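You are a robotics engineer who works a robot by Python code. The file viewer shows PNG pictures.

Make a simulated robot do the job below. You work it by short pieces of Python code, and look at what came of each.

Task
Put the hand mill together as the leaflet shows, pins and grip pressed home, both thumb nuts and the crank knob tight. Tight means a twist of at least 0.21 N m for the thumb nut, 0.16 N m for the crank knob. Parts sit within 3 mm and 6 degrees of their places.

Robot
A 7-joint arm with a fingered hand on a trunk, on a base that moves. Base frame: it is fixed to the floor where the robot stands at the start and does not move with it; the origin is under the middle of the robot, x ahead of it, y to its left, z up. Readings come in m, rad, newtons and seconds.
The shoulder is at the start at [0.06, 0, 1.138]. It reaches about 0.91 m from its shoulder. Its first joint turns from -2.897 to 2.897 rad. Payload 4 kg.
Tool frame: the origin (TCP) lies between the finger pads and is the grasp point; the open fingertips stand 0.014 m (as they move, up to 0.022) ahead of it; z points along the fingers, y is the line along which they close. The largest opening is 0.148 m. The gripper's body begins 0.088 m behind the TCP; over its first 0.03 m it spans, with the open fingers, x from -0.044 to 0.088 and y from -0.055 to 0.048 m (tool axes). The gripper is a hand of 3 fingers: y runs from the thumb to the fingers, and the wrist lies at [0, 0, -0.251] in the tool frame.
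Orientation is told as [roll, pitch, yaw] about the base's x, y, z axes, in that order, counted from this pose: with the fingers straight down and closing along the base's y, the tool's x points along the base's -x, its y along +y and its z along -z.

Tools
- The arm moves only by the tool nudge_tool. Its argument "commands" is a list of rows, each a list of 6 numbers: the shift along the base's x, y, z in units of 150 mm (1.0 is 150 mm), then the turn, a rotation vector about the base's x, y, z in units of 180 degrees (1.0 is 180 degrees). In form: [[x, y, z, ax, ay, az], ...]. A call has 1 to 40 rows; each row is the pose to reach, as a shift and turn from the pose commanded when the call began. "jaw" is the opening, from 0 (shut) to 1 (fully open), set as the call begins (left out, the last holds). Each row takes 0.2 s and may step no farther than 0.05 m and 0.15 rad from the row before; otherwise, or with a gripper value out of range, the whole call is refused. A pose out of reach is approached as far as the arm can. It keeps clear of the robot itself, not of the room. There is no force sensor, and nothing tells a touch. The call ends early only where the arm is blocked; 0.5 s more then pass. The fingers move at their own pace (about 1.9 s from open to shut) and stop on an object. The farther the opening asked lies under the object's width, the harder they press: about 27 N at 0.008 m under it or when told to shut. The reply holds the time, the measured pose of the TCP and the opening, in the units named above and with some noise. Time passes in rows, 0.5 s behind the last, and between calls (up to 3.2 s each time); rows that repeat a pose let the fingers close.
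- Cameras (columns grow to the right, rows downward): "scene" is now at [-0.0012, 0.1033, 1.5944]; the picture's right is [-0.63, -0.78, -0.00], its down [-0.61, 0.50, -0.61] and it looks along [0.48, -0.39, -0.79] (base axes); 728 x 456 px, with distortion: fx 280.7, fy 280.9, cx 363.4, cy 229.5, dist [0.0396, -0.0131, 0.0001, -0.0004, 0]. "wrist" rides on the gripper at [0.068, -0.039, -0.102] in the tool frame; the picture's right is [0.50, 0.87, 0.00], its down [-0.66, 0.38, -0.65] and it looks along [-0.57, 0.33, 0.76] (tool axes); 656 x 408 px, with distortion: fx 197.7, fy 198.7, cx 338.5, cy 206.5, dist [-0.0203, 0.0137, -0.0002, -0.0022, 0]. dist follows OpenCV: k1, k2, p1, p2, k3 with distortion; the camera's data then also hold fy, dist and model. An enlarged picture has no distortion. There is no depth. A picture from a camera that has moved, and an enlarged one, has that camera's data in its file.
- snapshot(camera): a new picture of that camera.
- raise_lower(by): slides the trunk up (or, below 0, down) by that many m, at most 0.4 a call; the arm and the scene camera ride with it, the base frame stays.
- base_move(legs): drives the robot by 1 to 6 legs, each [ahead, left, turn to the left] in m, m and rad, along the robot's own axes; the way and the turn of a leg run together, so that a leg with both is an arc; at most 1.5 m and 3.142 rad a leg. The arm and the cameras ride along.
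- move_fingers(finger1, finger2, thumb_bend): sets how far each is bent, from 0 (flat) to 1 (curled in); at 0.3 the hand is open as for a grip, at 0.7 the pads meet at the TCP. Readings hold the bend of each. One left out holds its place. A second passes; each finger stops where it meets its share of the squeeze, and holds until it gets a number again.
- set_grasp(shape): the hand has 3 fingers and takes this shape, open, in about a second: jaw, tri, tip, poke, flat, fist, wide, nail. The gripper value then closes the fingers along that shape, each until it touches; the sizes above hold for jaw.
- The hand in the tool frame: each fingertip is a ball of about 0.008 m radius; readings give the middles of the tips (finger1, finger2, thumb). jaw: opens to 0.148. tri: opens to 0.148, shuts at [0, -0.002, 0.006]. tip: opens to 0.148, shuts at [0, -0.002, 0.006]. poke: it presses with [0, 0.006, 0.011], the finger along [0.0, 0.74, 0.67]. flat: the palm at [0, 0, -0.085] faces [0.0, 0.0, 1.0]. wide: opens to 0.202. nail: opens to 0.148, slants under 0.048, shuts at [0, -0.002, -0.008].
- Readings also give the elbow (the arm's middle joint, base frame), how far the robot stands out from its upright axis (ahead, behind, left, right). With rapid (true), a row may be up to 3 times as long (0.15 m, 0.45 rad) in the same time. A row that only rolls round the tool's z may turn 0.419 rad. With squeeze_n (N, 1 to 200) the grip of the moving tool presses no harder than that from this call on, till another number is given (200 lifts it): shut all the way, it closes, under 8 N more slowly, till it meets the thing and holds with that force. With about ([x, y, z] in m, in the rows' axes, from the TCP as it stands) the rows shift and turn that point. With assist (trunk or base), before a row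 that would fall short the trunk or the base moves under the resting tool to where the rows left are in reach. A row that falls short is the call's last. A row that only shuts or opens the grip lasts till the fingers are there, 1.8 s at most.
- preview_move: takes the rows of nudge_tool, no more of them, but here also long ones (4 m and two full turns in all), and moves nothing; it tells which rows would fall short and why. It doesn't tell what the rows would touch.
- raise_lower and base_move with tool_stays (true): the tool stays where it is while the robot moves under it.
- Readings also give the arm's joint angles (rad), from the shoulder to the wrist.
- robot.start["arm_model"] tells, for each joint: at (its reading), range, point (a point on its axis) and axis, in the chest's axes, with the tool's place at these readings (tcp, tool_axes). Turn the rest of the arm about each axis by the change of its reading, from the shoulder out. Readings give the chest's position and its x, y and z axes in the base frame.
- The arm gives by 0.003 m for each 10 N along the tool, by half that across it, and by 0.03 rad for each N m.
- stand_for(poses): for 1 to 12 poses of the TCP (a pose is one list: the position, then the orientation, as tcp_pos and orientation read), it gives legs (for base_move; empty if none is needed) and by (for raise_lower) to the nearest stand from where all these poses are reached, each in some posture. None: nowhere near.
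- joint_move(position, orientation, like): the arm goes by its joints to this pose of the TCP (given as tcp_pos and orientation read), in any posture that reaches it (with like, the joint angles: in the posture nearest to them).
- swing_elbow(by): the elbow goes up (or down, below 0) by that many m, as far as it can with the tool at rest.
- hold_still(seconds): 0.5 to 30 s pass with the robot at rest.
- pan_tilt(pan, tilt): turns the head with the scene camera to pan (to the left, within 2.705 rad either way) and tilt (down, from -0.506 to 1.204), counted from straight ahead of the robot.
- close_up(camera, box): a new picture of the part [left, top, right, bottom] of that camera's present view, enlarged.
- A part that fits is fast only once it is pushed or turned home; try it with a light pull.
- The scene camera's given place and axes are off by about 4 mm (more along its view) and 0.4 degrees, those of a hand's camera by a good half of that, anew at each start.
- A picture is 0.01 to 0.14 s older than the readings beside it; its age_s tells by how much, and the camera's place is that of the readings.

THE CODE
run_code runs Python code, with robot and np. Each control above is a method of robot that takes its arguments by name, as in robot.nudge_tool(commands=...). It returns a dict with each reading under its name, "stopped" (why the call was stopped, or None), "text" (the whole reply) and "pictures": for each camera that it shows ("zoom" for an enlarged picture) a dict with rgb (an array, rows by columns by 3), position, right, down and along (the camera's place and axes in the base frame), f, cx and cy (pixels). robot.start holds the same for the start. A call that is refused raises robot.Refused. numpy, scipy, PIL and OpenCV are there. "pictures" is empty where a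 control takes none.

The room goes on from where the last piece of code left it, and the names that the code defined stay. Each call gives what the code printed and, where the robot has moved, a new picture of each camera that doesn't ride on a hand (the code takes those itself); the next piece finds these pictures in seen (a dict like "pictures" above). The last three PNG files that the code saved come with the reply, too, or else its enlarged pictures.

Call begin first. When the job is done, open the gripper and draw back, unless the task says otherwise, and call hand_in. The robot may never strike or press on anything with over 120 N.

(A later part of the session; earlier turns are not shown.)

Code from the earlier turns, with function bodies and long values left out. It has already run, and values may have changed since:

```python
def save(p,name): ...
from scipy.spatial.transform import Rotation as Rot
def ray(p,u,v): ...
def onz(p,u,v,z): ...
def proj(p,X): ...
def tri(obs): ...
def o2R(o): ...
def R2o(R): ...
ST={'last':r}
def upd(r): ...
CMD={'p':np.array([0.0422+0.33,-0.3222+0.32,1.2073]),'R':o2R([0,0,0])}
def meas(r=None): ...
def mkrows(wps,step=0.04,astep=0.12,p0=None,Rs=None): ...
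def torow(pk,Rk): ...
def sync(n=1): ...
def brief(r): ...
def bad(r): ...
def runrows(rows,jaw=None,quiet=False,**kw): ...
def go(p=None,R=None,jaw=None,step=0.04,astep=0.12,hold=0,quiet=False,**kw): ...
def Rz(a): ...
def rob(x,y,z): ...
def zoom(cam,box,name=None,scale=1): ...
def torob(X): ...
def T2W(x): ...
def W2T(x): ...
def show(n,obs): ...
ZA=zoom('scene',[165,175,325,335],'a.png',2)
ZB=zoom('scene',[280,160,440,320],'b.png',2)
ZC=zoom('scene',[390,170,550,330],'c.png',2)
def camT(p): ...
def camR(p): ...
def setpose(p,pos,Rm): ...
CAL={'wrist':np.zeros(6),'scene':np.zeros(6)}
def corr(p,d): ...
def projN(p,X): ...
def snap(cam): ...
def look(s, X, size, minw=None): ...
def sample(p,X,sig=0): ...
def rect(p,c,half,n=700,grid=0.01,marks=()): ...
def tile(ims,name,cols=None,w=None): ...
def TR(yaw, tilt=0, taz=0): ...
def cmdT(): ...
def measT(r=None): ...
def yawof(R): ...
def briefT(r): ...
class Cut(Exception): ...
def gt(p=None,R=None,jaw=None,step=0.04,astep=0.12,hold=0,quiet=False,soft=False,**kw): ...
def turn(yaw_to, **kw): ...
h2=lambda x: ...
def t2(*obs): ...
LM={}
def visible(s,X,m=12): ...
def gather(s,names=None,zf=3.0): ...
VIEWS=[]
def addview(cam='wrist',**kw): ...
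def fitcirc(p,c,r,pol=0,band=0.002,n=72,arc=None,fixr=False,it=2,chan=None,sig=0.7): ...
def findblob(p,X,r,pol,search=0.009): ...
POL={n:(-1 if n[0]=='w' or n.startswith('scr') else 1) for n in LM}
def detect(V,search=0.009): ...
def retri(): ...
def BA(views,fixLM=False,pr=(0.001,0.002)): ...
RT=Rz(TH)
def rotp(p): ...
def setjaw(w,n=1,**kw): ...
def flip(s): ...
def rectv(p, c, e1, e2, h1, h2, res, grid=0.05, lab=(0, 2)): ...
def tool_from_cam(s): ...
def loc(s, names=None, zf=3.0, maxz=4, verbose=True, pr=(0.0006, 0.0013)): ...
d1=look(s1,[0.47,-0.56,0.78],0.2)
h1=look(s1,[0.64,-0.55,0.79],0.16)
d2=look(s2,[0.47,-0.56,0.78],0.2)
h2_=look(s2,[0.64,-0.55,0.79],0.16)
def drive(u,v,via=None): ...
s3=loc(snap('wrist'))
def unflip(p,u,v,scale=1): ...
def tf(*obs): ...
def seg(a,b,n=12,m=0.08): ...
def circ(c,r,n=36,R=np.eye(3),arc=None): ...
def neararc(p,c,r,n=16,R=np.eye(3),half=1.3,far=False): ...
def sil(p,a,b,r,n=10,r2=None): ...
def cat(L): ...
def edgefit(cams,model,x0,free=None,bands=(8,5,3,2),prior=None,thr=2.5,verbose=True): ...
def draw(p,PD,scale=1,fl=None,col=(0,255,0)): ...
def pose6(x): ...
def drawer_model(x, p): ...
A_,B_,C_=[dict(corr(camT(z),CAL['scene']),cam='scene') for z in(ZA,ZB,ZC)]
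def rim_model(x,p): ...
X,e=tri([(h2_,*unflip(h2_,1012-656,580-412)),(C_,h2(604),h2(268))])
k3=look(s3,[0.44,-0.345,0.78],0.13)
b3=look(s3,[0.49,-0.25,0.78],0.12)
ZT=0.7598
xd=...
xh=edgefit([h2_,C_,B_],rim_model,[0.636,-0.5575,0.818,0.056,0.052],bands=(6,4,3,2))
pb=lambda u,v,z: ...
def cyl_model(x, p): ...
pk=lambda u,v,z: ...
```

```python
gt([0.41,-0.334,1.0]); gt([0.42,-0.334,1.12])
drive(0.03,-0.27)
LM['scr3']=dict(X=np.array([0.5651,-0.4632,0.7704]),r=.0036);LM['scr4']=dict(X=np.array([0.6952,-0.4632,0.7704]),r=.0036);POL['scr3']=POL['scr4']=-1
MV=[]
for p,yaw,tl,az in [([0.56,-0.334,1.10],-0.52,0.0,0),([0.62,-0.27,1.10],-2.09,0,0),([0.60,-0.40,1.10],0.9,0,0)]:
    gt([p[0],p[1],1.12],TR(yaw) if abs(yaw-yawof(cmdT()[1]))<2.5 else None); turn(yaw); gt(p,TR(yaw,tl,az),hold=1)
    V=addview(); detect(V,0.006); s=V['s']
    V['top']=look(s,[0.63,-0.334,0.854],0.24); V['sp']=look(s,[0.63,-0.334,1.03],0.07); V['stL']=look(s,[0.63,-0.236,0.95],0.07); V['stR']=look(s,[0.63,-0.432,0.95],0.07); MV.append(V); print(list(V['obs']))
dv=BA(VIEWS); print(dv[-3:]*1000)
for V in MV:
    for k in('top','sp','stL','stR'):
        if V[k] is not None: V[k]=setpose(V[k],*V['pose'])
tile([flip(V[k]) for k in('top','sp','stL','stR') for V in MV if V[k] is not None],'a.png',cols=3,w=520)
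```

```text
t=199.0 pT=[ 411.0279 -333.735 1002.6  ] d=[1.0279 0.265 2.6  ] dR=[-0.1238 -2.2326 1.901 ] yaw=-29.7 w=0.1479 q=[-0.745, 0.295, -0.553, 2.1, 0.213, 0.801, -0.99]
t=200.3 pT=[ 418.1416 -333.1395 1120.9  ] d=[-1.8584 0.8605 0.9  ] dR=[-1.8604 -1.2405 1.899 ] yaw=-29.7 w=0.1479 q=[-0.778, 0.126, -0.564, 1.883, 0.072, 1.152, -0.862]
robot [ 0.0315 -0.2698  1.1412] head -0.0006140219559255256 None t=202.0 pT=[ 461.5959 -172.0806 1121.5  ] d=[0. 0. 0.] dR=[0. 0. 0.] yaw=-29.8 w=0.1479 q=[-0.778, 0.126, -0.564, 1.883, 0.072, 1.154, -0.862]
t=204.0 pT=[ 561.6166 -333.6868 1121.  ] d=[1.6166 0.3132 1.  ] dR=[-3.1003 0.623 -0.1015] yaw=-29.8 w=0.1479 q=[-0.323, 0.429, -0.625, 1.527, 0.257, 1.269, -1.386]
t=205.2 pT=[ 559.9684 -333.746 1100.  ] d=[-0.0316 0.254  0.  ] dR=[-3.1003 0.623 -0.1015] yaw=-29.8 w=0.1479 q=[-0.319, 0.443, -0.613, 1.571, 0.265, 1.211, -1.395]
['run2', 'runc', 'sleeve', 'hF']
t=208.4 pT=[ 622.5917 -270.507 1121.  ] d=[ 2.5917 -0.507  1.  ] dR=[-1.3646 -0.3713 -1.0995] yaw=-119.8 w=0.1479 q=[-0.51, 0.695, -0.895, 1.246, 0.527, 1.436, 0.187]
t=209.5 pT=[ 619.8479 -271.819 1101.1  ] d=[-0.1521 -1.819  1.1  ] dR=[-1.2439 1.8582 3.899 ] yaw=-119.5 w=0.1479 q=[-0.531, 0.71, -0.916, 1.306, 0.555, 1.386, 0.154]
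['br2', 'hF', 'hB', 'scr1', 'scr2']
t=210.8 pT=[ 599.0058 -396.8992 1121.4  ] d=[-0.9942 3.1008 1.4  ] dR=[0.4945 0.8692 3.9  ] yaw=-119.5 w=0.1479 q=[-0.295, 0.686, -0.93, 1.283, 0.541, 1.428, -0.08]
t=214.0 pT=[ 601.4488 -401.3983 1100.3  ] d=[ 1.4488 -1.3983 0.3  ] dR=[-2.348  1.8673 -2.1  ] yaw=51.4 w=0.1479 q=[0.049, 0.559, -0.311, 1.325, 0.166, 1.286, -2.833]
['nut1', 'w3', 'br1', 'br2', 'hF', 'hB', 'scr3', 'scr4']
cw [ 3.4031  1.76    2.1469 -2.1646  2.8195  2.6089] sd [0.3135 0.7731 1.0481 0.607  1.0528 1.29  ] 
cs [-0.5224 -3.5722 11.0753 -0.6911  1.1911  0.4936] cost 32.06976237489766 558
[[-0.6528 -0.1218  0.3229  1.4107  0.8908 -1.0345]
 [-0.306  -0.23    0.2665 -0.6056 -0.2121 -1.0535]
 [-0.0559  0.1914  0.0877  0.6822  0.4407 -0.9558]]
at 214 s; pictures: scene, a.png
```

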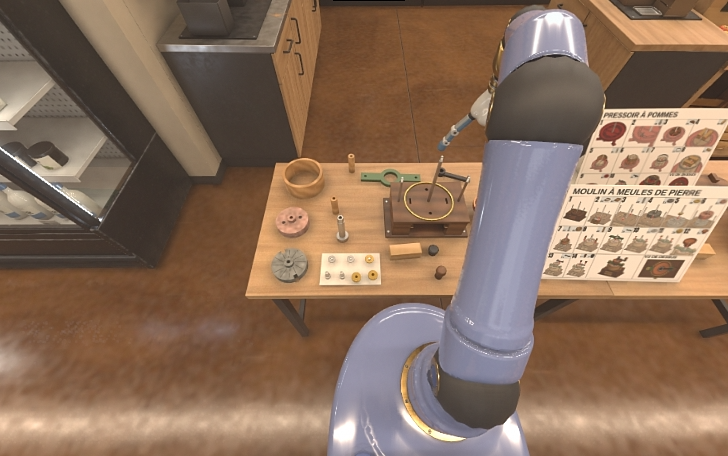

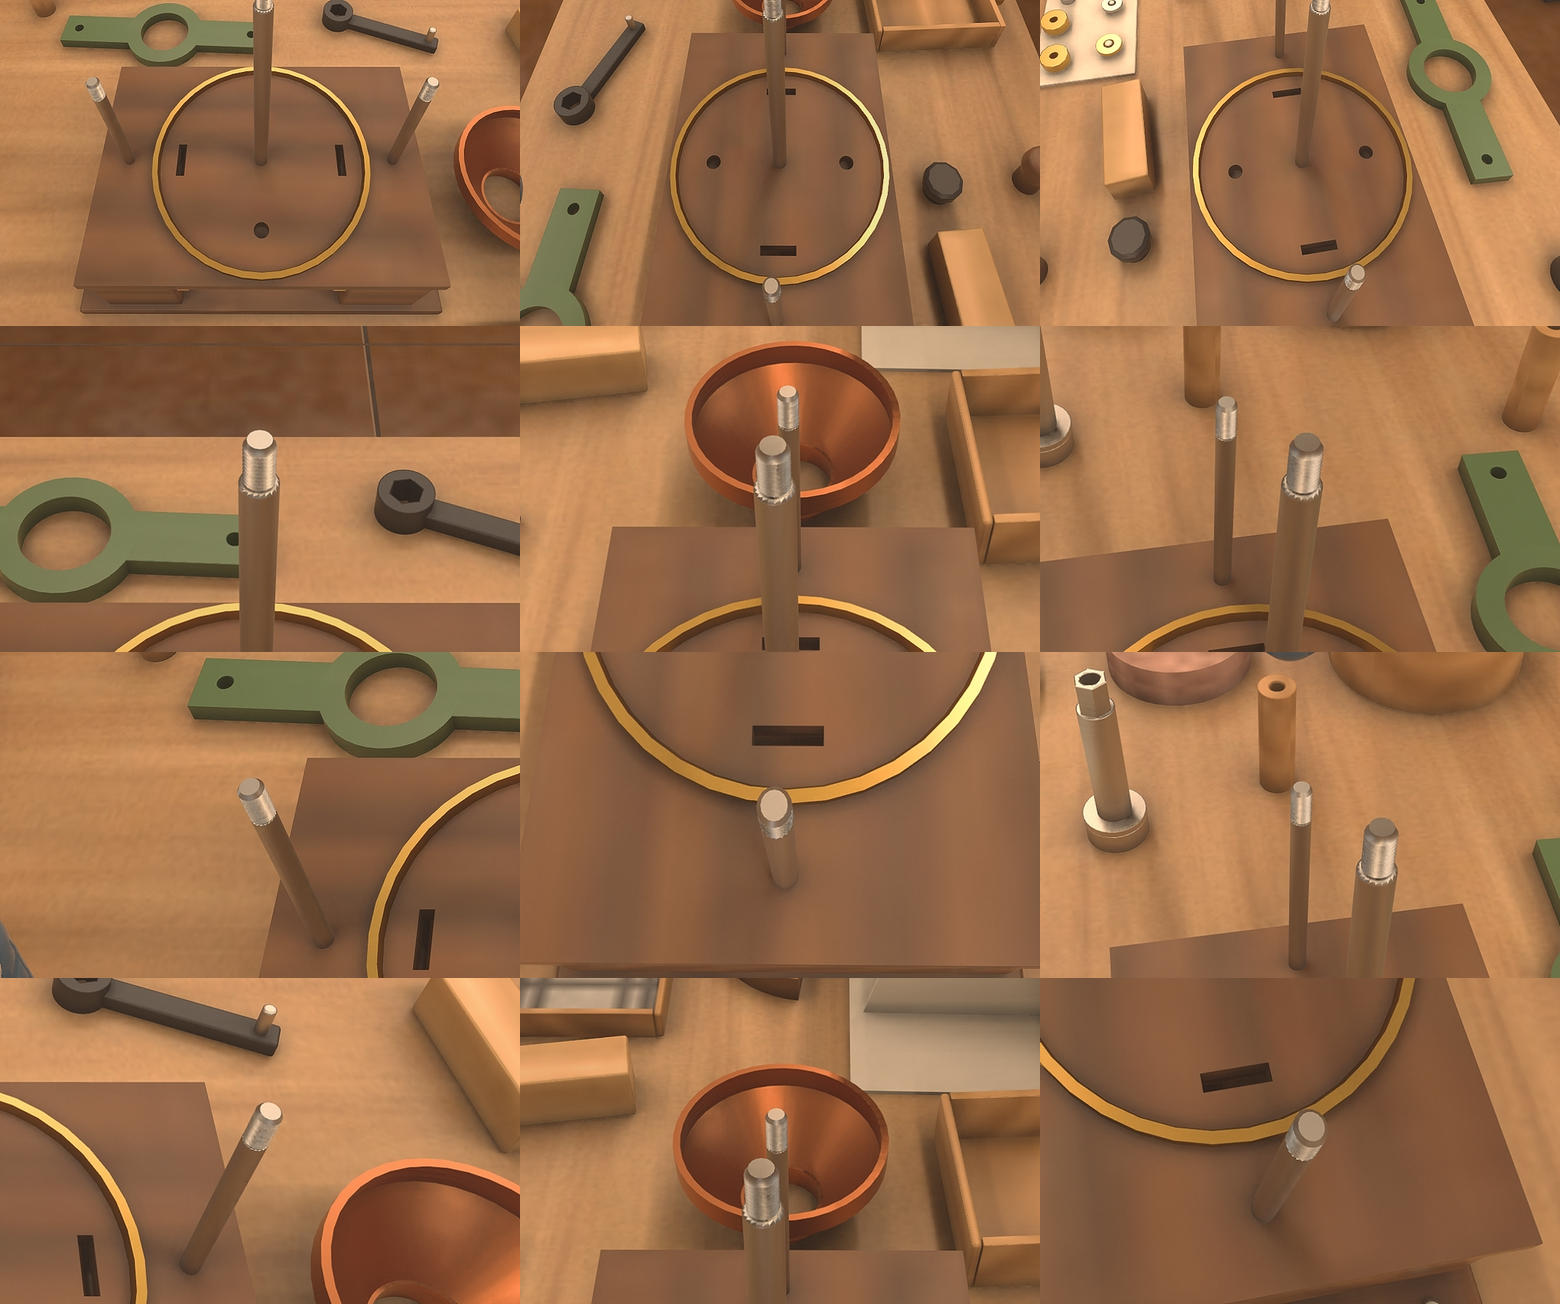

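```python
def pt(p,u,v,col,row):
    sc=520/656; return (p,*unflip(p,u-520*col,v-326*row,sc))
print('spindle',tri([pt(MV[0]['sp'],260,439,0,1),pt(MV[1]['sp'],772,445,1,1),pt(MV[2]['sp'],1306,442,2,1)]))
print('stL',tri([pt(MV[0]['stL'],250,787,0,2),pt(MV[1]['stL'],774,803,1,2),pt(MV[2]['stL'],1302,788,2,2)]))
print('stR',tri([pt(MV[0]['stR'],270,1111,0,3),pt(MV[1]['stR'],777,1114,1,3),pt(MV[2]['stR'],1311,1126,2,3)]))
print('sp shoulder',tri([pt(MV[0]['sp'],259,487,0,1),pt(MV[1]['sp'],773,495,1,1),pt(MV[2]['sp'],1303,486,2,1)]))
print('thr',tri([pt(MV[0]['stR'],258,1140,0,3),pt(MV[1]['stR'],777,1148,1,3)]))
for n in LM: print(n,LM[n]['X']*1000)
tile([rect(MV[i]['top'],[0.63,-0.334,0.8543],0.125,750) for i in range(2)],'a.png')
```

```text
spindle (array([ 0.6305, -0.3338,  1.0462]), [0.0003, 0.0004, 0.0003])
stL (array([ 0.6305, -0.236 ,  0.9643]), [0.0003, 0.0003, 0.0001])
stR (array([ 0.6304, -0.4317,  0.9647]), [0.0002, 0.0001, 0.0001])
sp shoulder (array([ 0.631 , -0.3333,  1.0295]), [0.0008, 0.0003, 0.0006])
thr (array([ 0.6309, -0.4329,  0.9465]), [0.0004, 0.0004])
bedhole [438.8427 112.5374 796.2284]
run1 [590.1808 151.4046 789.5039]
run2 [611.9259  97.6328 789.3746]
runc [601.0557 124.5244 803.2143]
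sp2 [654.4478 -19.6813 838.7754]
sleeve [546.186  -48.9662 880.0878]
nut1 [395.1186 -97.7469 780.8111]
nut2 [ 401.9648 -148.8812  780.8792]
br1 [ 819.7511 -128.3315  772.801 ]
br2 [ 810.7319 -324.2785  772.708 ]
w1 [457.8275 -18.6113 777.9741]
w2 [457.8856 -78.7342 778.0199]
w3 [ 457.9505 -138.815   778.0817]
scr1 [ 565.1767 -204.7567  770.2939]
scr2 [ 695.3914 -204.6041  770.8658]
hF [ 580.8352 -333.9409  854.3374]
hB [ 679.9686 -333.8491  854.3511]
scr3 [ 565.1 -463.2  770.4]
scr4 [ 695.2 -463.2  770.4]
at 214 s; pictures: a.png
```

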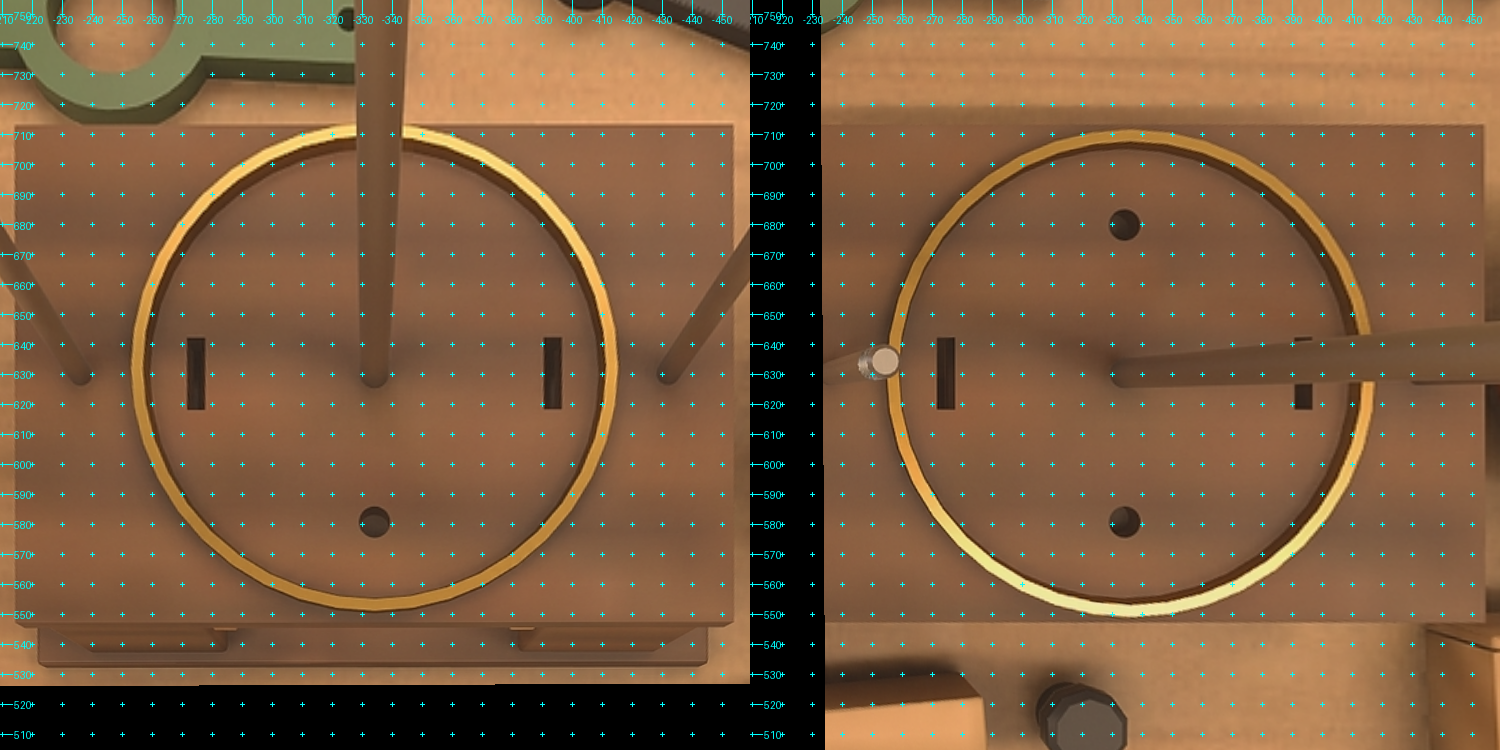

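```python
ZM=0.8543
def mill_model(x,p,parts='tRsh'):
    u,v,a,b,r1,r2,hr,rs,rt=x; c=np.array([u,v,ZM]);out=[]
    if 't' in parts:
        q=[c+np.array([sa*a,sb*b,0]) for sa,sb in((1,1),(1,-1),(-1,-1),(-1,1))]; out+=[seg(q[i],q[(i+1)%4],20,0.04) for i in range(4)]
    if 'R' in parts: out+=[circ(c+[0,0,hr],r1,48),circ(c+[0,0,hr],r2,48)]
    if 's' in parts: out+=[sil(p,c+[0,0,0.005],c+[0,0,0.17],rs,14)]
    if 'S' in parts or 's' in parts: out+=[sil(p,c+[0,sg*0.098,0.005],c+[0,sg*0.098,0.09],rt,8) for sg in(1,-1)]
    if 'h' in parts: out+=[circ(c+[sg*0.04955,0,0],0.0052,12) for sg in(1,-1)]
    return cat(out)
XM=edgefit([V['top'] for V in MV],mill_model,[0.6304,-0.3339,0.083,0.12,0.076,0.080,0.005,0.005,0.004],bands=(3,2,2))
MC=np.array([XM[0],XM[1],ZM])
def locm(s,parts='tRsh',z=None,size=0.26,verbose=True,extra=None,bands=(5,3,2),ctr=None):
    z=z or look(s,MC+[0,0,0.02] if ctr is None else ctr,size) or s
    p0,Rc0=s['position'],camR(s)
    def model(x,p):
        P,D=mill_model(XM,p,parts)
        if extra: P,D=cat([(P,D),extra(p)])
        Rx=Rot.from_rotvec(x[3:]).as_matrix()
        # equivalent world motion for a camera moved by x
        return p0+(P-p0-x[:3])@Rx, D@Rx
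    x=edgefit([setpose(z,p0,Rc0)],model,np.zeros(6),bands=bands,prior=[.0003]*3+[.0007]*3,verbose=verbose)
    q=setpose(s,p0+x[:3],Rot.from_rotvec(x[3:]).as_matrix()@Rc0); q['z']=setpose(z,q['position'],camR(q)); return q
for V in MV:
    q=locm(V['s'],z=V['top']); print((q['position']-V['pose'][0])*1000,Rot.from_matrix(camR(q)@V['pose'][1].T).as_rotvec()*1000)
tile([draw(V['top'],mill_model(XM,V['top']),1) for V in MV[:2]],'a.png')
turn(0.0); gt([0.43,-0.355,1.10],TR(0)); gt([0.4045,-0.355,0.86],TR(0),jaw=0.05/0.148,hold=3)
s=snap('wrist'); g=look(s,[0.4045,-0.355,0.79],0.08)
tile([flip(s),rect(g,[0.4045,-0.355,0.802],0.025,408)],'b.png')
```

```text
fit [ 630.47 -333.82   83.11  120.05   76.12   79.97    5.05    4.84    3.94] inl [0.89, 0.83, 0.84]
fit [-0.58  0.    0.51  1.17  1.22 -1.45] inl [0.89]
[0.0759 0.2027 0.1689] [-0.3803  0.3346 -0.7454]
fit [-0.59 -0.36  0.15 -0.21 -0.71 -0.28] inl [0.83]
[-0.2071 -0.1301 -0.1298] [ 0.3922 -0.3645  0.4446]
fit [-0.05  0.37  0.01  0.39  0.34 -0.99] inl [0.84]
[-0.0669  0.186  -0.093 ] [-0.3125 -0.2331 -0.3632]
t=216.6 pT=[ 429.2089 -352.7397 1099.2  ] d=[-0.7911 2.2603 -0.8  ] dR=[ 1.0018 -3.9995 0.902 ] yaw=0.1 w=0.1479 q=[-0.264, 0.03, -0.51, 2.053, 0.017, 1.059, -1.826]
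t=219.0 pT=[ 402.2137 -356.5735 860.6  ] d=[-2.2863 -1.5735 0.6  ] dR=[ 0.0002 3.   -0.1  ] yaw=-0.0 w=0.0455 q=[0.031, 0.545, -0.262, 2.342, 0.468, 0.302, -2.278]
at 219 s; pictures: scene, a.png, b.png
```

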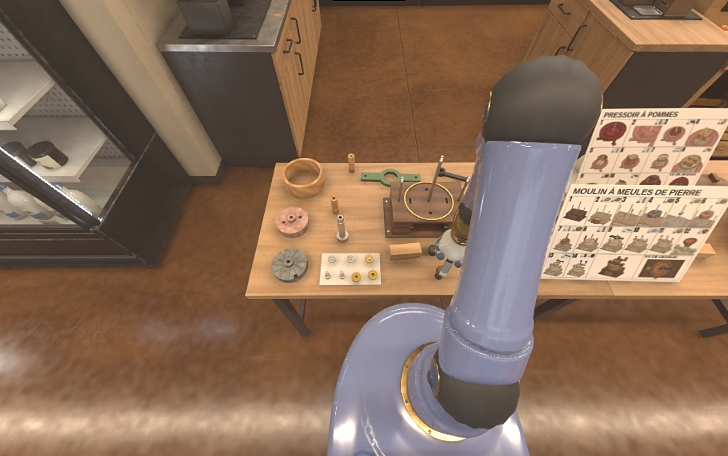

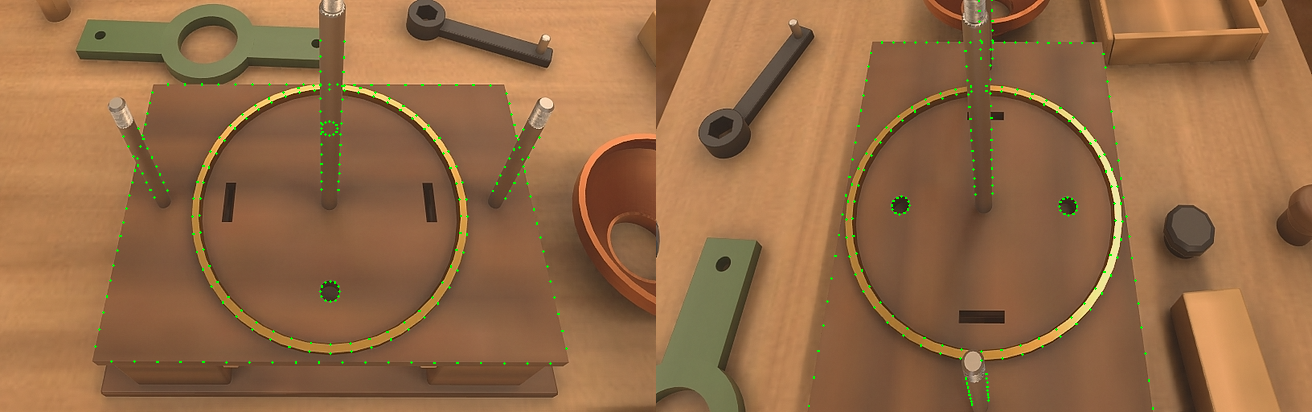

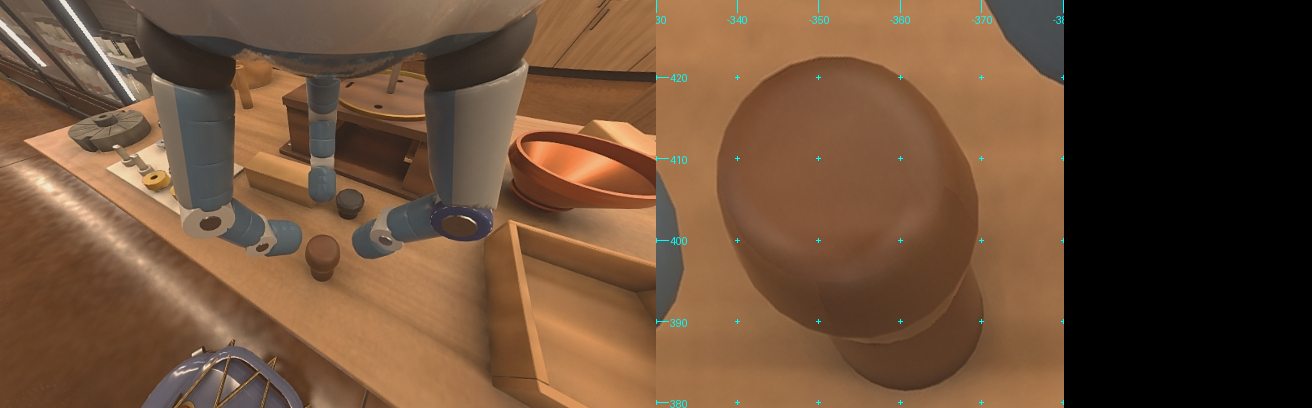

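```python
def close(f,n=2):
    r=upd(robot.nudge_tool(commands=[[0,0,0,0,0,0]]*n,jaw=0.0,squeeze_n=f)); print('closed w',r['grip_width'],np.array(r['fingertips'])*1000); return r
def tipcirc(r=None):
    T=np.array((r or ST['last'])['fingertips']); A=2*(T[1:,:2]-T[0,:2]); b=(T[1:,:2]**2).sum(1)-(T[0,:2]**2).sum(); c=np.linalg.solve(A,b); return c,np.linalg.norm(T[0,:2]-c)
gt([0.4050,-0.3545,0.803],step=0.015,hold=1)
r=close(10); print(tipcirc())
gt([0.4050,-0.3545,0.83],step=0.008); gt([0.4050,-0.3545,0.90],step=0.03)
s=snap('wrist'); tile([flip(s),flip(look(s,cmdT()[0]-[0,0,0.015],0.08))],'a.png')
```

```text
t=220.3 pT=[ 403.86  -355.7863 803.6  ] d=[-1.14  -1.2863 0.6  ] dR=[ 0.0002 3.   -0.1  ] yaw=-0.0 w=0.0495 q=[0.164, 0.717, -0.108, 2.302, 0.511, 0.145, -2.325]
closed w 0.0273 [[ 19.2  11.7   5.8]
 [-17.8   9.8   6.2]
 [  0.5 -21.2   5.6]]
(array([0.0012, 0.0001]), np.float64(0.02135410453176006))
t=223.3 pT=[ 405.4193 -353.2548 828.7  ] d=[ 0.4193 1.2452 -1.3  ] dR=[ 0.0002 3.   -0.1  ] yaw=-0.0 w=0.0273 q=[0.084, 0.642, -0.19, 2.32, 0.55, 0.22, -2.347]
t=224.3 pT=[ 405.2697 -353.8184 900.1  ] d=[0.2697 0.6816 0.1  ] dR=[ 0.0011 1.   -2.1  ] yaw=-0.1 w=0.0273 q=[-0.087, 0.436, -0.384, 2.34, 0.396, 0.424, -2.199]
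at 224 s; pictures: scene, a.png
```

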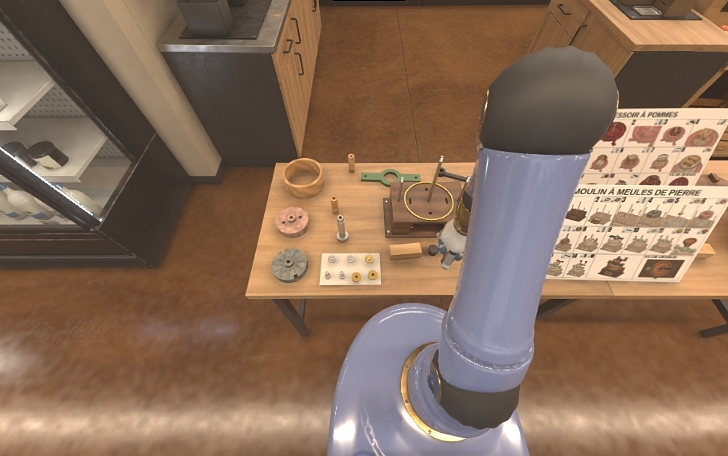

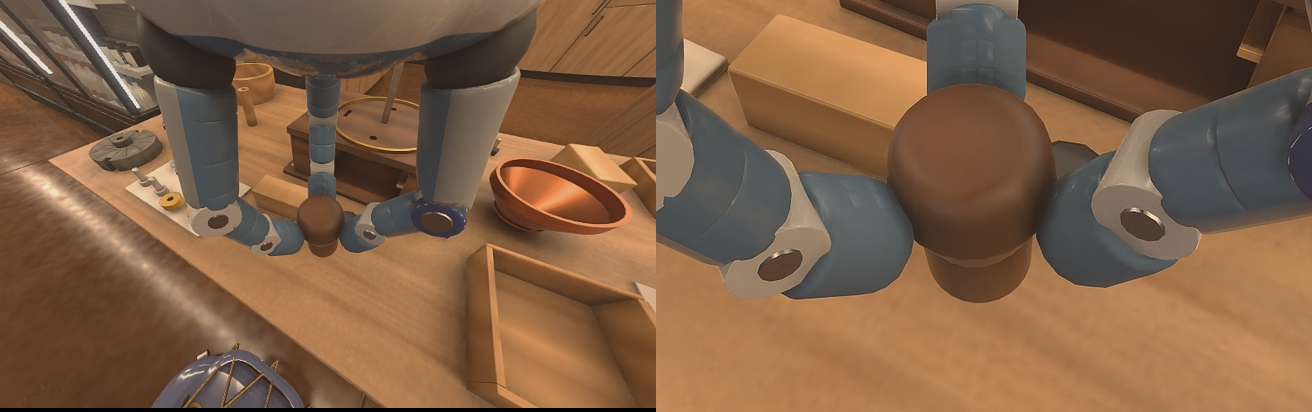

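```python
def path(pts,R=None,step=0.035,astep=0.12,hold=0,quiet=False,soft=False,**kw):
    wps=[]
    for q in pts:
        if isinstance(q,tuple): R=q[1]; q=q[0]
        wps.append((T2W(q),CMD['R'] if R is None else RT@R))
    rows=mkrows(wps,step,astep); rows+=[rows[-1]]*hold
    r=runrows(rows,quiet=True,**kw)
    if not quiet: print(briefT(r))
    if bad(r) and not soft: raise Cut(r['text'])
    return r
path([[0.42,-0.33,0.95],[0.45,-0.13,0.95],[0.69,-0.125,0.95],[0.69,-0.125,0.82]])
gt([0.69,-0.125,0.803],step=0.004,hold=1)
r=setjaw(0.045,2)
s=snap('wrist'); a=flip(s)
gt([0.69,-0.125,0.85],step=0.015)
path([[0.69,-0.125,0.95],[0.45,-0.13,0.95],[0.47,-0.3466,0.93],[0.4868,-0.3466,0.84]],hold=1)
s=snap('wrist'); g=look(s,[0.4868,-0.3466,0.78],0.08)
tile([a,flip(s),rect(g,[0.4868,-0.3466,0.788],0.025,408)],'b.png',cols=2)
```

```text
t=228.6 pT=[ 690.6421 -123.2713 820.2  ] d=[0.6421 1.7287 0.2  ] dR=[ 0.0002 3.   -0.1  ] yaw=-0.0 w=0.0285 q=[-0.382, 1.239, -0.321, 0.949, 0.361, 1.004, -1.499]
t=230.1 pT=[ 690.099 -125.7177 802.7  ] d=[ 0.099 -0.7177 -0.3  ] dR=[ 0.0002 3.   -0.1  ] yaw=-0.0 w=0.028 q=[-0.375, 1.274, -0.312, 0.934, 0.363, 0.981, -1.497]
t=232.8 pT=[ 690.925 -126.4161 850.5  ] d=[ 0.925 -1.4161 0.5  ] dR=[ 0.0002 3.   -0.1  ] yaw=-0.0 w=0.0453 q=[-0.379, 1.182, -0.316, 0.969, 0.34, 1.037, -1.494]
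t=237.5 pT=[ 489.5296 -344.2862 841.6  ] d=[2.7296 2.3138 1.6  ] dR=[ 0.0002 3.   -0.1  ] yaw=-0.0 w=0.0458 q=[-0.058, 0.717, -0.286, 2.042, 0.447, 0.443, -2.142]
at 237 s; pictures: scene, b.png
```

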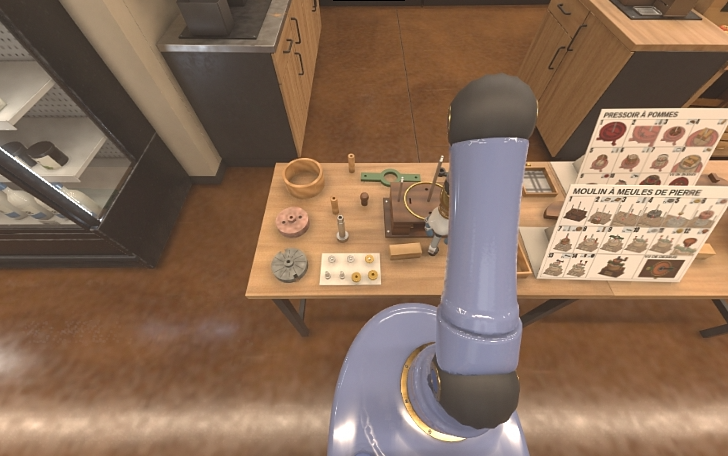

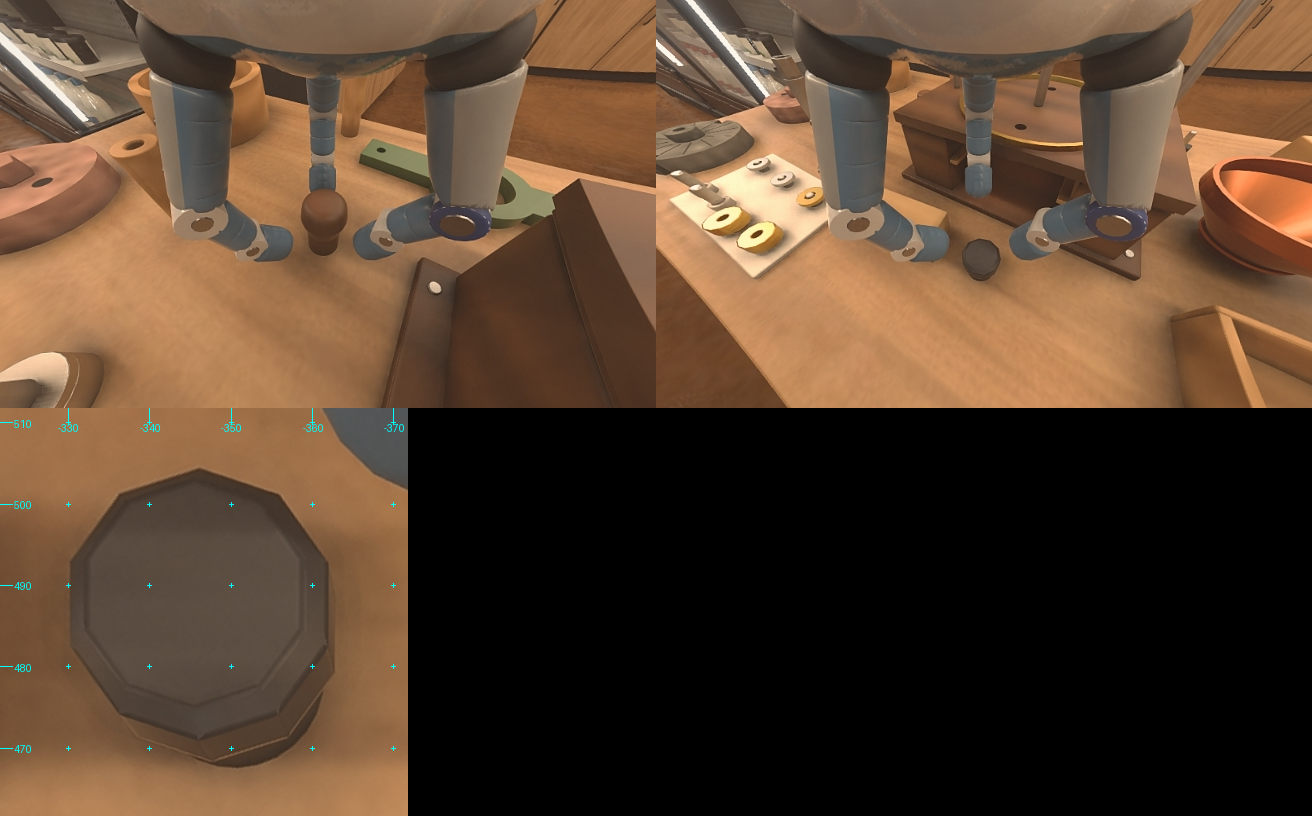

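```python
print(tool_from_cam(s)[0])
gt([0.4872,-0.3465,0.787],step=0.012,hold=1)
r=close(10); print(tipcirc())
gt([0.4872,-0.3465,0.81],step=0.008)
s=snap('wrist'); a=flip(look(s,cmdT()[0]-[0,0,0.01],0.08))
path([[0.475,-0.3465,0.86],[0.45,-0.32,0.95],[0.45,-0.13,0.95],[0.605,-0.128,0.95]])
path([[0.605,-0.128,0.81]],TR(-0.1))
s=snap('wrist'); b=flip(s)
tile([a,b],'a.png')
```

```text
[ 0.488 -0.343  0.842]
t=239.2 pT=[ 488.8757 -346.3483 788.  ] d=[1.6757 0.1517 1.  ] dR=[ 0.0002 3.   -0.1  ] yaw=-0.0 w=0.0458 q=[0.003, 0.852, -0.215, 2.007, 0.506, 0.335, -2.199]
closed w 0.03 [[ 19.2  11.4   5.2]
 [-19.   11.7   6.2]
 [ -0.1 -22.5   5.4]]
(array([ 0.    , -0.0001]), np.float64(0.0223825186221406))
t=241.8 pT=[ 486.7452 -345.8181 812.4  ] d=[-0.4548 0.6819 2.4  ] dR=[ 0.0002 3.   -0.1  ] yaw=-0.0 w=0.03 q=[-0.019, 0.789, -0.243, 2.032, 0.482, 0.377, -2.176]
t=245.4 pT=[ 604.7485 -127.8627 953.  ] d=[-0.2515 0.1373 3.  ] dR=[-1.0022 4.9995 0.9025] yaw=0.1 w=0.03 q=[-0.522, 0.77, -0.387, 1.47, 0.325, 0.972, -1.524]
t=246.7 pT=[ 607.3316 -128.1582 812.4  ] d=[ 2.3316 -0.1582 2.4  ] dR=[4.4771 4.5777 0.89 ] yaw=-5.7 w=0.0299 q=[-0.473, 1.03, -0.312, 1.459, 0.417, 0.723, -1.487]
at 247 s; pictures: scene, a.png
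```

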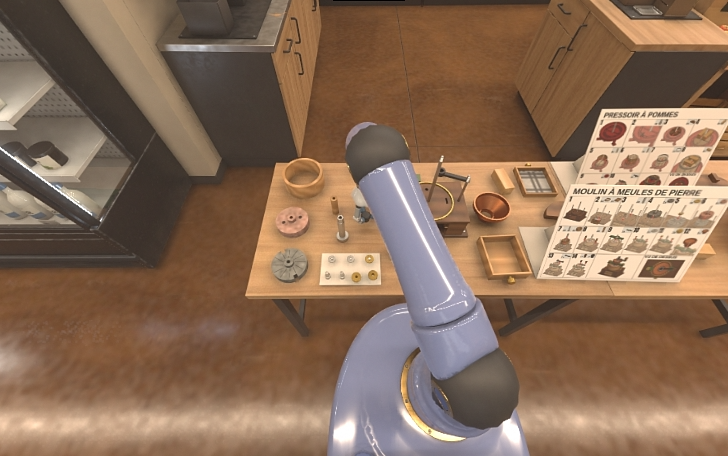

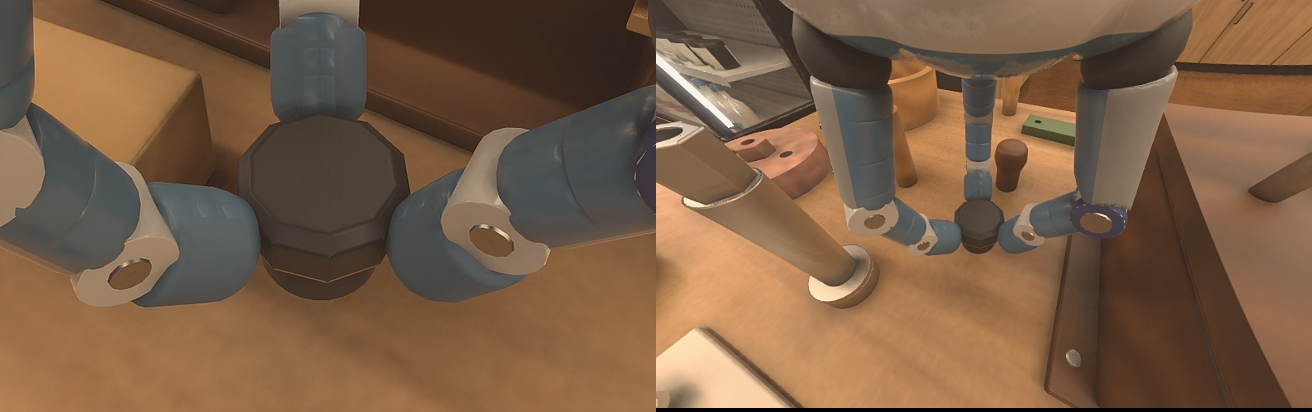

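```python
gt([0.605,-0.128,0.7865],TR(0),step=0.005,hold=1)
r=setjaw(0.045,2)
gt([0.605,-0.128,0.83],step=0.015)
path([[0.605,-0.128,0.95],[0.47,-0.15,0.95]]); gt([0.47,-0.25,0.93],TR(-1.481),jaw=0.07/0.148)
nb=np.array([np.cos(0.09),np.sin(0.09),0]); BL0=np.array([0.483,-0.2535,0.788])+0.009*nb
gt(BL0+[0,0,0.05],hold=1)
s=snap('wrist'); print(tool_from_cam(s)[0])
tile([flip(s),rect(look(s,[0.483,-0.2535,0.79],0.12),[0.483,-0.2535,0.796],0.06,600)],'a.png')
```

```text
t=248.4 pT=[ 605.7925 -127.8738 788.6  ] d=[0.7925 0.1262 2.1  ] dR=[ 2.001  0.9979 -2.101 ] yaw=-0.1 w=0.0305 q=[-0.449, 1.075, -0.274, 1.443, 0.393, 0.679, -1.566]
t=250.9 pT=[ 605.1328 -127.7519 829.5  ] d=[ 0.1328 0.2481 -0.5  ] dR=[ 2.001  0.9979 -2.101 ] yaw=-0.1 w=0.045 q=[-0.478, 0.988, -0.314, 1.478, 0.398, 0.74, -1.569]
t=252.9 pT=[ 467.5698 -145.1698 949.1  ] d=[-2.4302 4.8302 -0.9  ] dR=[ 4.9989 -2.0027 -1.095 ] yaw=-0.1 w=0.045 q=[-0.651, 0.445, -0.389, 2.066, 0.269, 0.674, -1.485]
t=255.9 pT=[ 468.6517 -249.5614 930.2  ] d=[-1.3483 0.4386 0.2  ] dR=[ 1.0861 -0.9058 0.8995] yaw=-84.8 w=0.0699 q=[-0.677, 0.539, -0.738, 2.143, 0.597, 0.67, -0.565]
t=257.0 pT=[ 491.3772 -251.8512 837.3  ] d=[-0.5864 0.8399 -0.7  ] dR=[2.8053 2.265 2.903 ] yaw=-84.7 w=0.0697 q=[-0.489, 0.784, -0.531, 2.058, 0.81, 0.518, -0.738]
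[ 0.4898 -0.2523  0.8359]
at 257 s; pictures: scene, a.png
```

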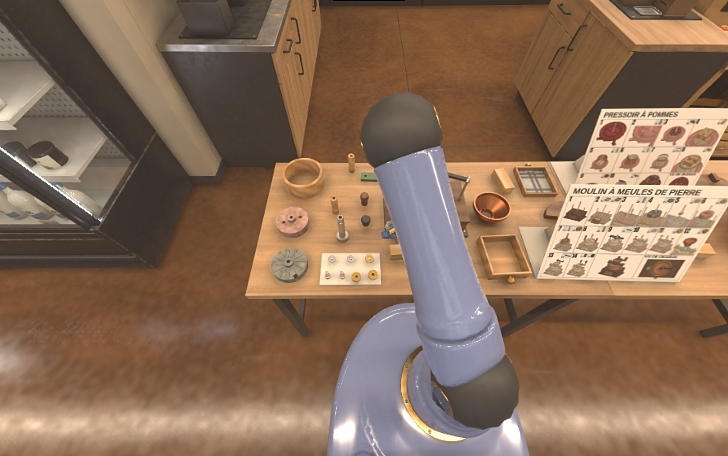

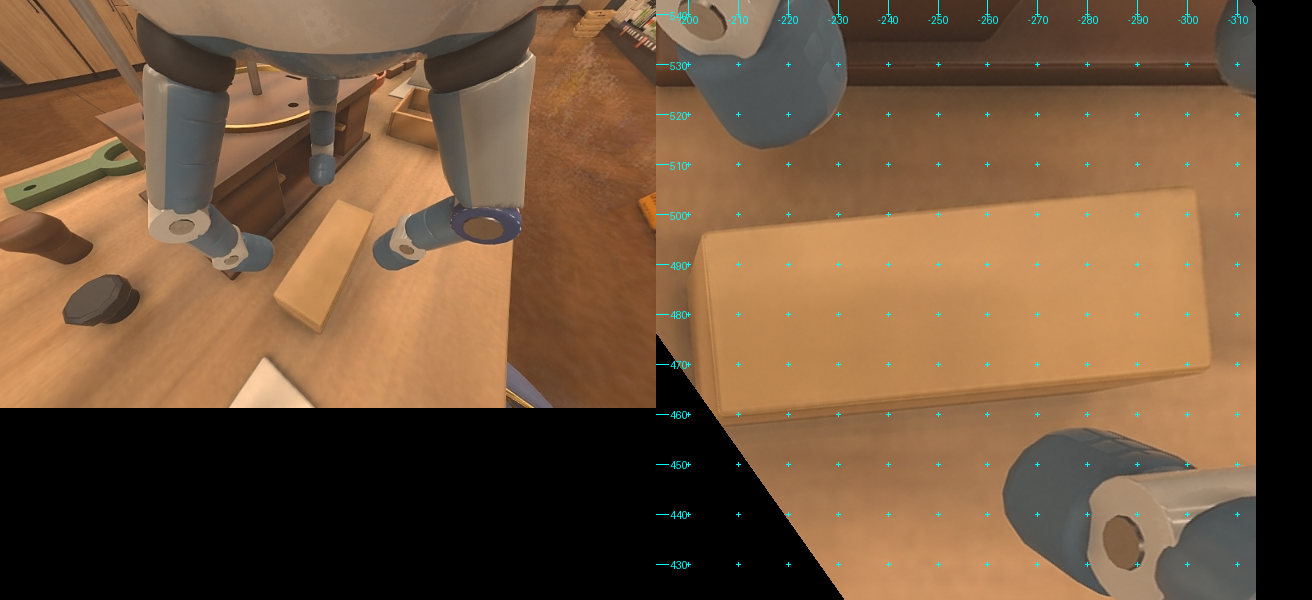

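```python
gt(BL0,step=0.012,hold=1)
r=close(12)
gt(BL0+[0,0,0.03],step=0.008)
s=snap('wrist'); a=flip(s)
BL1=np.array([0.518,-0.147,0.788])+0.009*nb
path([BL0+[0,0,0.06]])
s=snap('wrist'); tile([a,flip(s)],'a.png')
```

```text
t=258.4 pT=[ 491.065 -253.2943 786.9  ] d=[-0.8986 -0.6032 -1.1  ] dR=[2.9875 0.2734 2.9  ] yaw=-84.7 w=0.0697 q=[-0.391, 0.892, -0.407, 2.023, 0.89, 0.41, -0.813]
closed w 0.0507 [[ 31.   16.8   6.4]
 [-23.5  15.1   7.2]
 [  0.  -35.9   6.4]]
t=261.2 pT=[ 492.5358 -253.7025 819.8  ] d=[ 0.5722 -1.0114 1.8  ] dR=[2.9875 0.2734 2.9  ] yaw=-84.7 w=0.0454 q=[-0.463, 0.824, -0.501, 2.046, 0.855, 0.489, -0.778]
t=261.9 pT=[ 492.9422 -251.5037 851.9  ] d=[0.9786 1.1874 3.9  ] dR=[4.9792 0.4556 2.9  ] yaw=-84.7 w=0.0446 q=[-0.517, 0.754, -0.565, 2.061, 0.787, 0.548, -0.717]
at 262 s; pictures: scene, a.png
```

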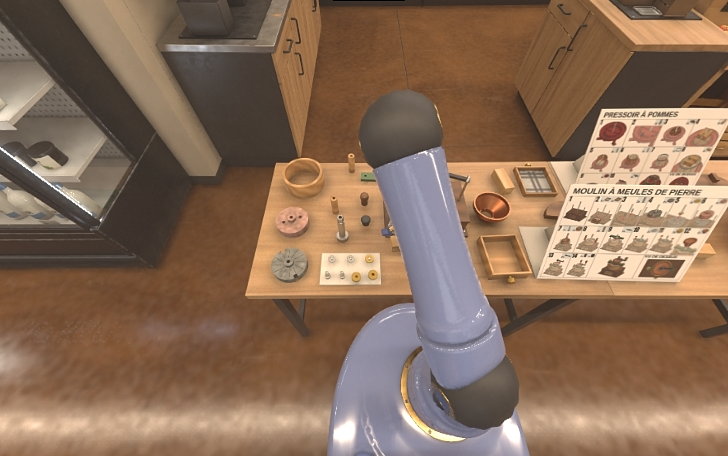

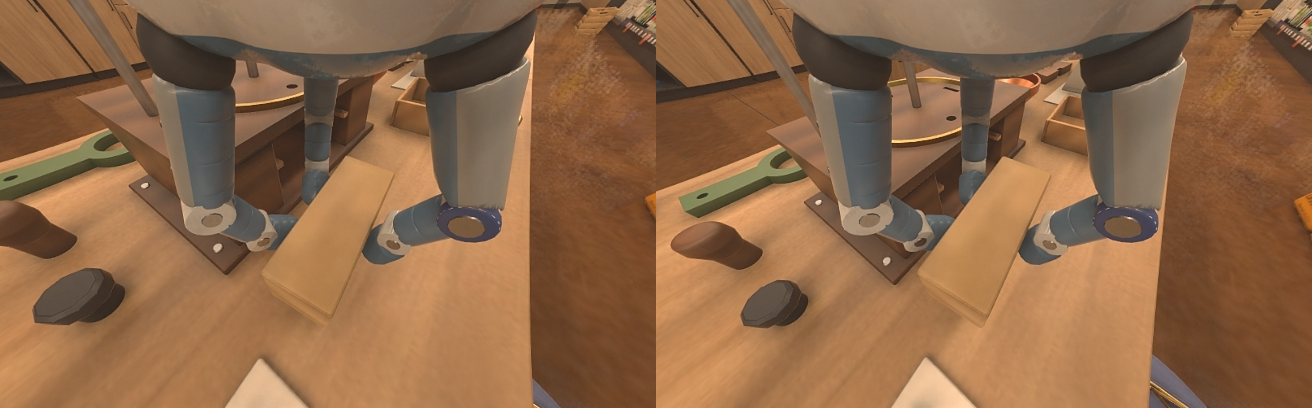

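```python
print(np.array(ST['last']['fingertips'])*1000, ST['last']['bend'])
z=look(s,cmdT()[0],0.13)
def box_model(x,p,dims=(0.036,0.099,0.036)):
    c,R=pose6(x); h=np.array(dims)/2; cam=R.T@(p['position']-c); out=[]
    for ax in range(3):
        o=[i for i in range(3) if i!=ax]
        for s1 in(1,-1):
            for s2 in(1,-1):
                if cam[o[0]]*s1>h[o[0]] or cam[o[1]]*s2>h[o[1]] or True:
                    if not(ax!=2 and s2==1) and not (ax==1 and s1==-1) and not(ax==0 and s1==1) and not (ax==2 and s2==1): continue
                    a=np.zeros(3);a[o[0]]=s1*h[o[0]];a[o[1]]=s2*h[o[1]];b=a.copy();a[ax]=-h[ax];b[ax]=h[ax]
                    out.append(seg(c+R@a,c+R@b,14 if ax==1 else 6))
    return cat(out)
x0=[0.483,-0.2535,0.778+0.06,0,0,0.09]
tile([draw(z,box_model(x0,z),1.5)],'a.png')
```

```text
[[ 17.2  12.9   2.8]
 [-15.   13.3   3.7]
 [  0.3 -36.2   6. ]] [0.64, 0.65, 0.55]
at 262 s; pictures: a.png
```

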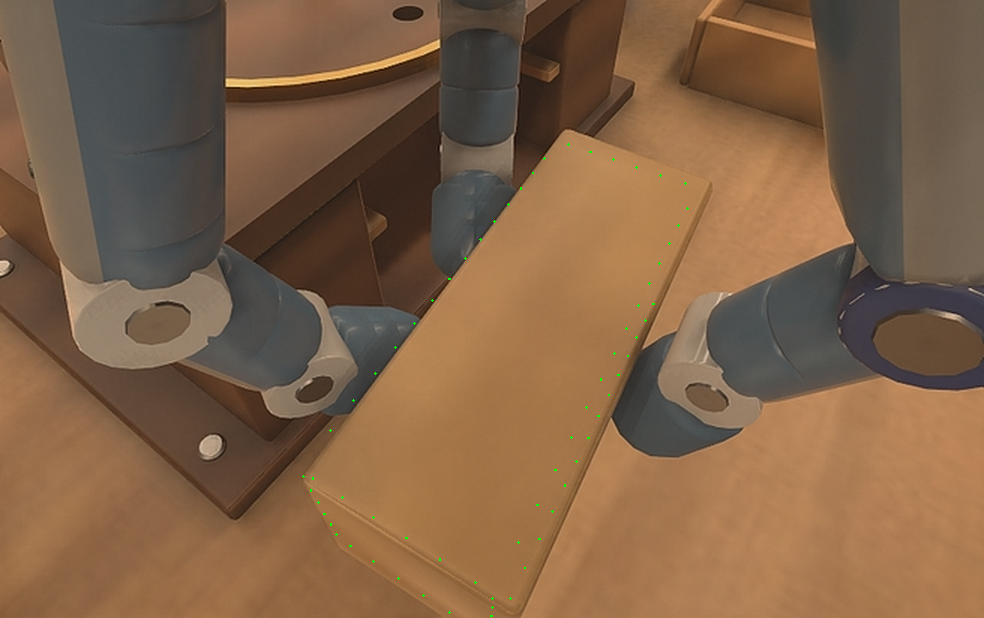

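```python
path([[BL0[0],BL1[1],0.85],BL1+[0.002,0,0.06],BL1+[0.002,0,0.012]],step=0.025)
print(np.array(ST['last']['fingertips'])*1000)
gt(BL1+[0.002,0,-0.0035],step=0.004,hold=1)
print(np.array(ST['last']['fingertips'])*1000)
r=setjaw(0.072,3)
gt(BL1+[0.002,0,0.05],step=0.015)
s=snap('wrist'); z=look(s,[0.518,-0.147,0.79],0.12)
gt([0.50,-0.16,0.97])
tile([flip(s),rect(z,[0.518,-0.147,0.796],0.06,600)],'a.png')
```

```text
t=264.1 pT=[ 528.0371 -145.5208 799.6  ] d=[-0.9265 0.6703 -0.4  ] dR=[2.803 2.2678 4.903 ] yaw=-84.6 w=0.0455 q=[-0.675, 0.96, -0.51, 1.819, 0.815, 0.583, -0.452]
[[ 17.4  11.6   2.7]
 [-15.2  12.    4.2]
 [  0.3 -36.2   6. ]]
t=265.2 pT=[ 529.6336 -146.7254 787.1  ] d=[ 0.67  -0.5343 2.6  ] dR=[ 3.2568 -2.719 -0.1045] yaw=-84.9 w=0.0459 q=[-0.653, 0.988, -0.487, 1.806, 0.829, 0.562, -0.466]
[[ 17.4  11.6   2.7]
 [-15.4  12.1   3. ]
 [  0.3 -36.2   6. ]]
t=268.3 pT=[ 528.4582 -143.734  837.1  ] d=[-0.5053 2.4571 -0.9  ] dR=[ 2.3543 -3.8023 1.896 ] yaw=-84.7 w=0.0719 q=[-0.726, 0.885, -0.579, 1.845, 0.778, 0.651, -0.422]
t=269.5 pT=[ 501.521 -159.3121 969.5  ] d=[ 1.521  0.6879 -0.5  ] dR=[ 2.5355 -5.7941 1.894 ] yaw=-84.7 w=0.0719 q=[-0.902, 0.569, -0.805, 1.953, 0.55, 0.845, -0.293]
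at 269 s; pictures: scene, a.png
```

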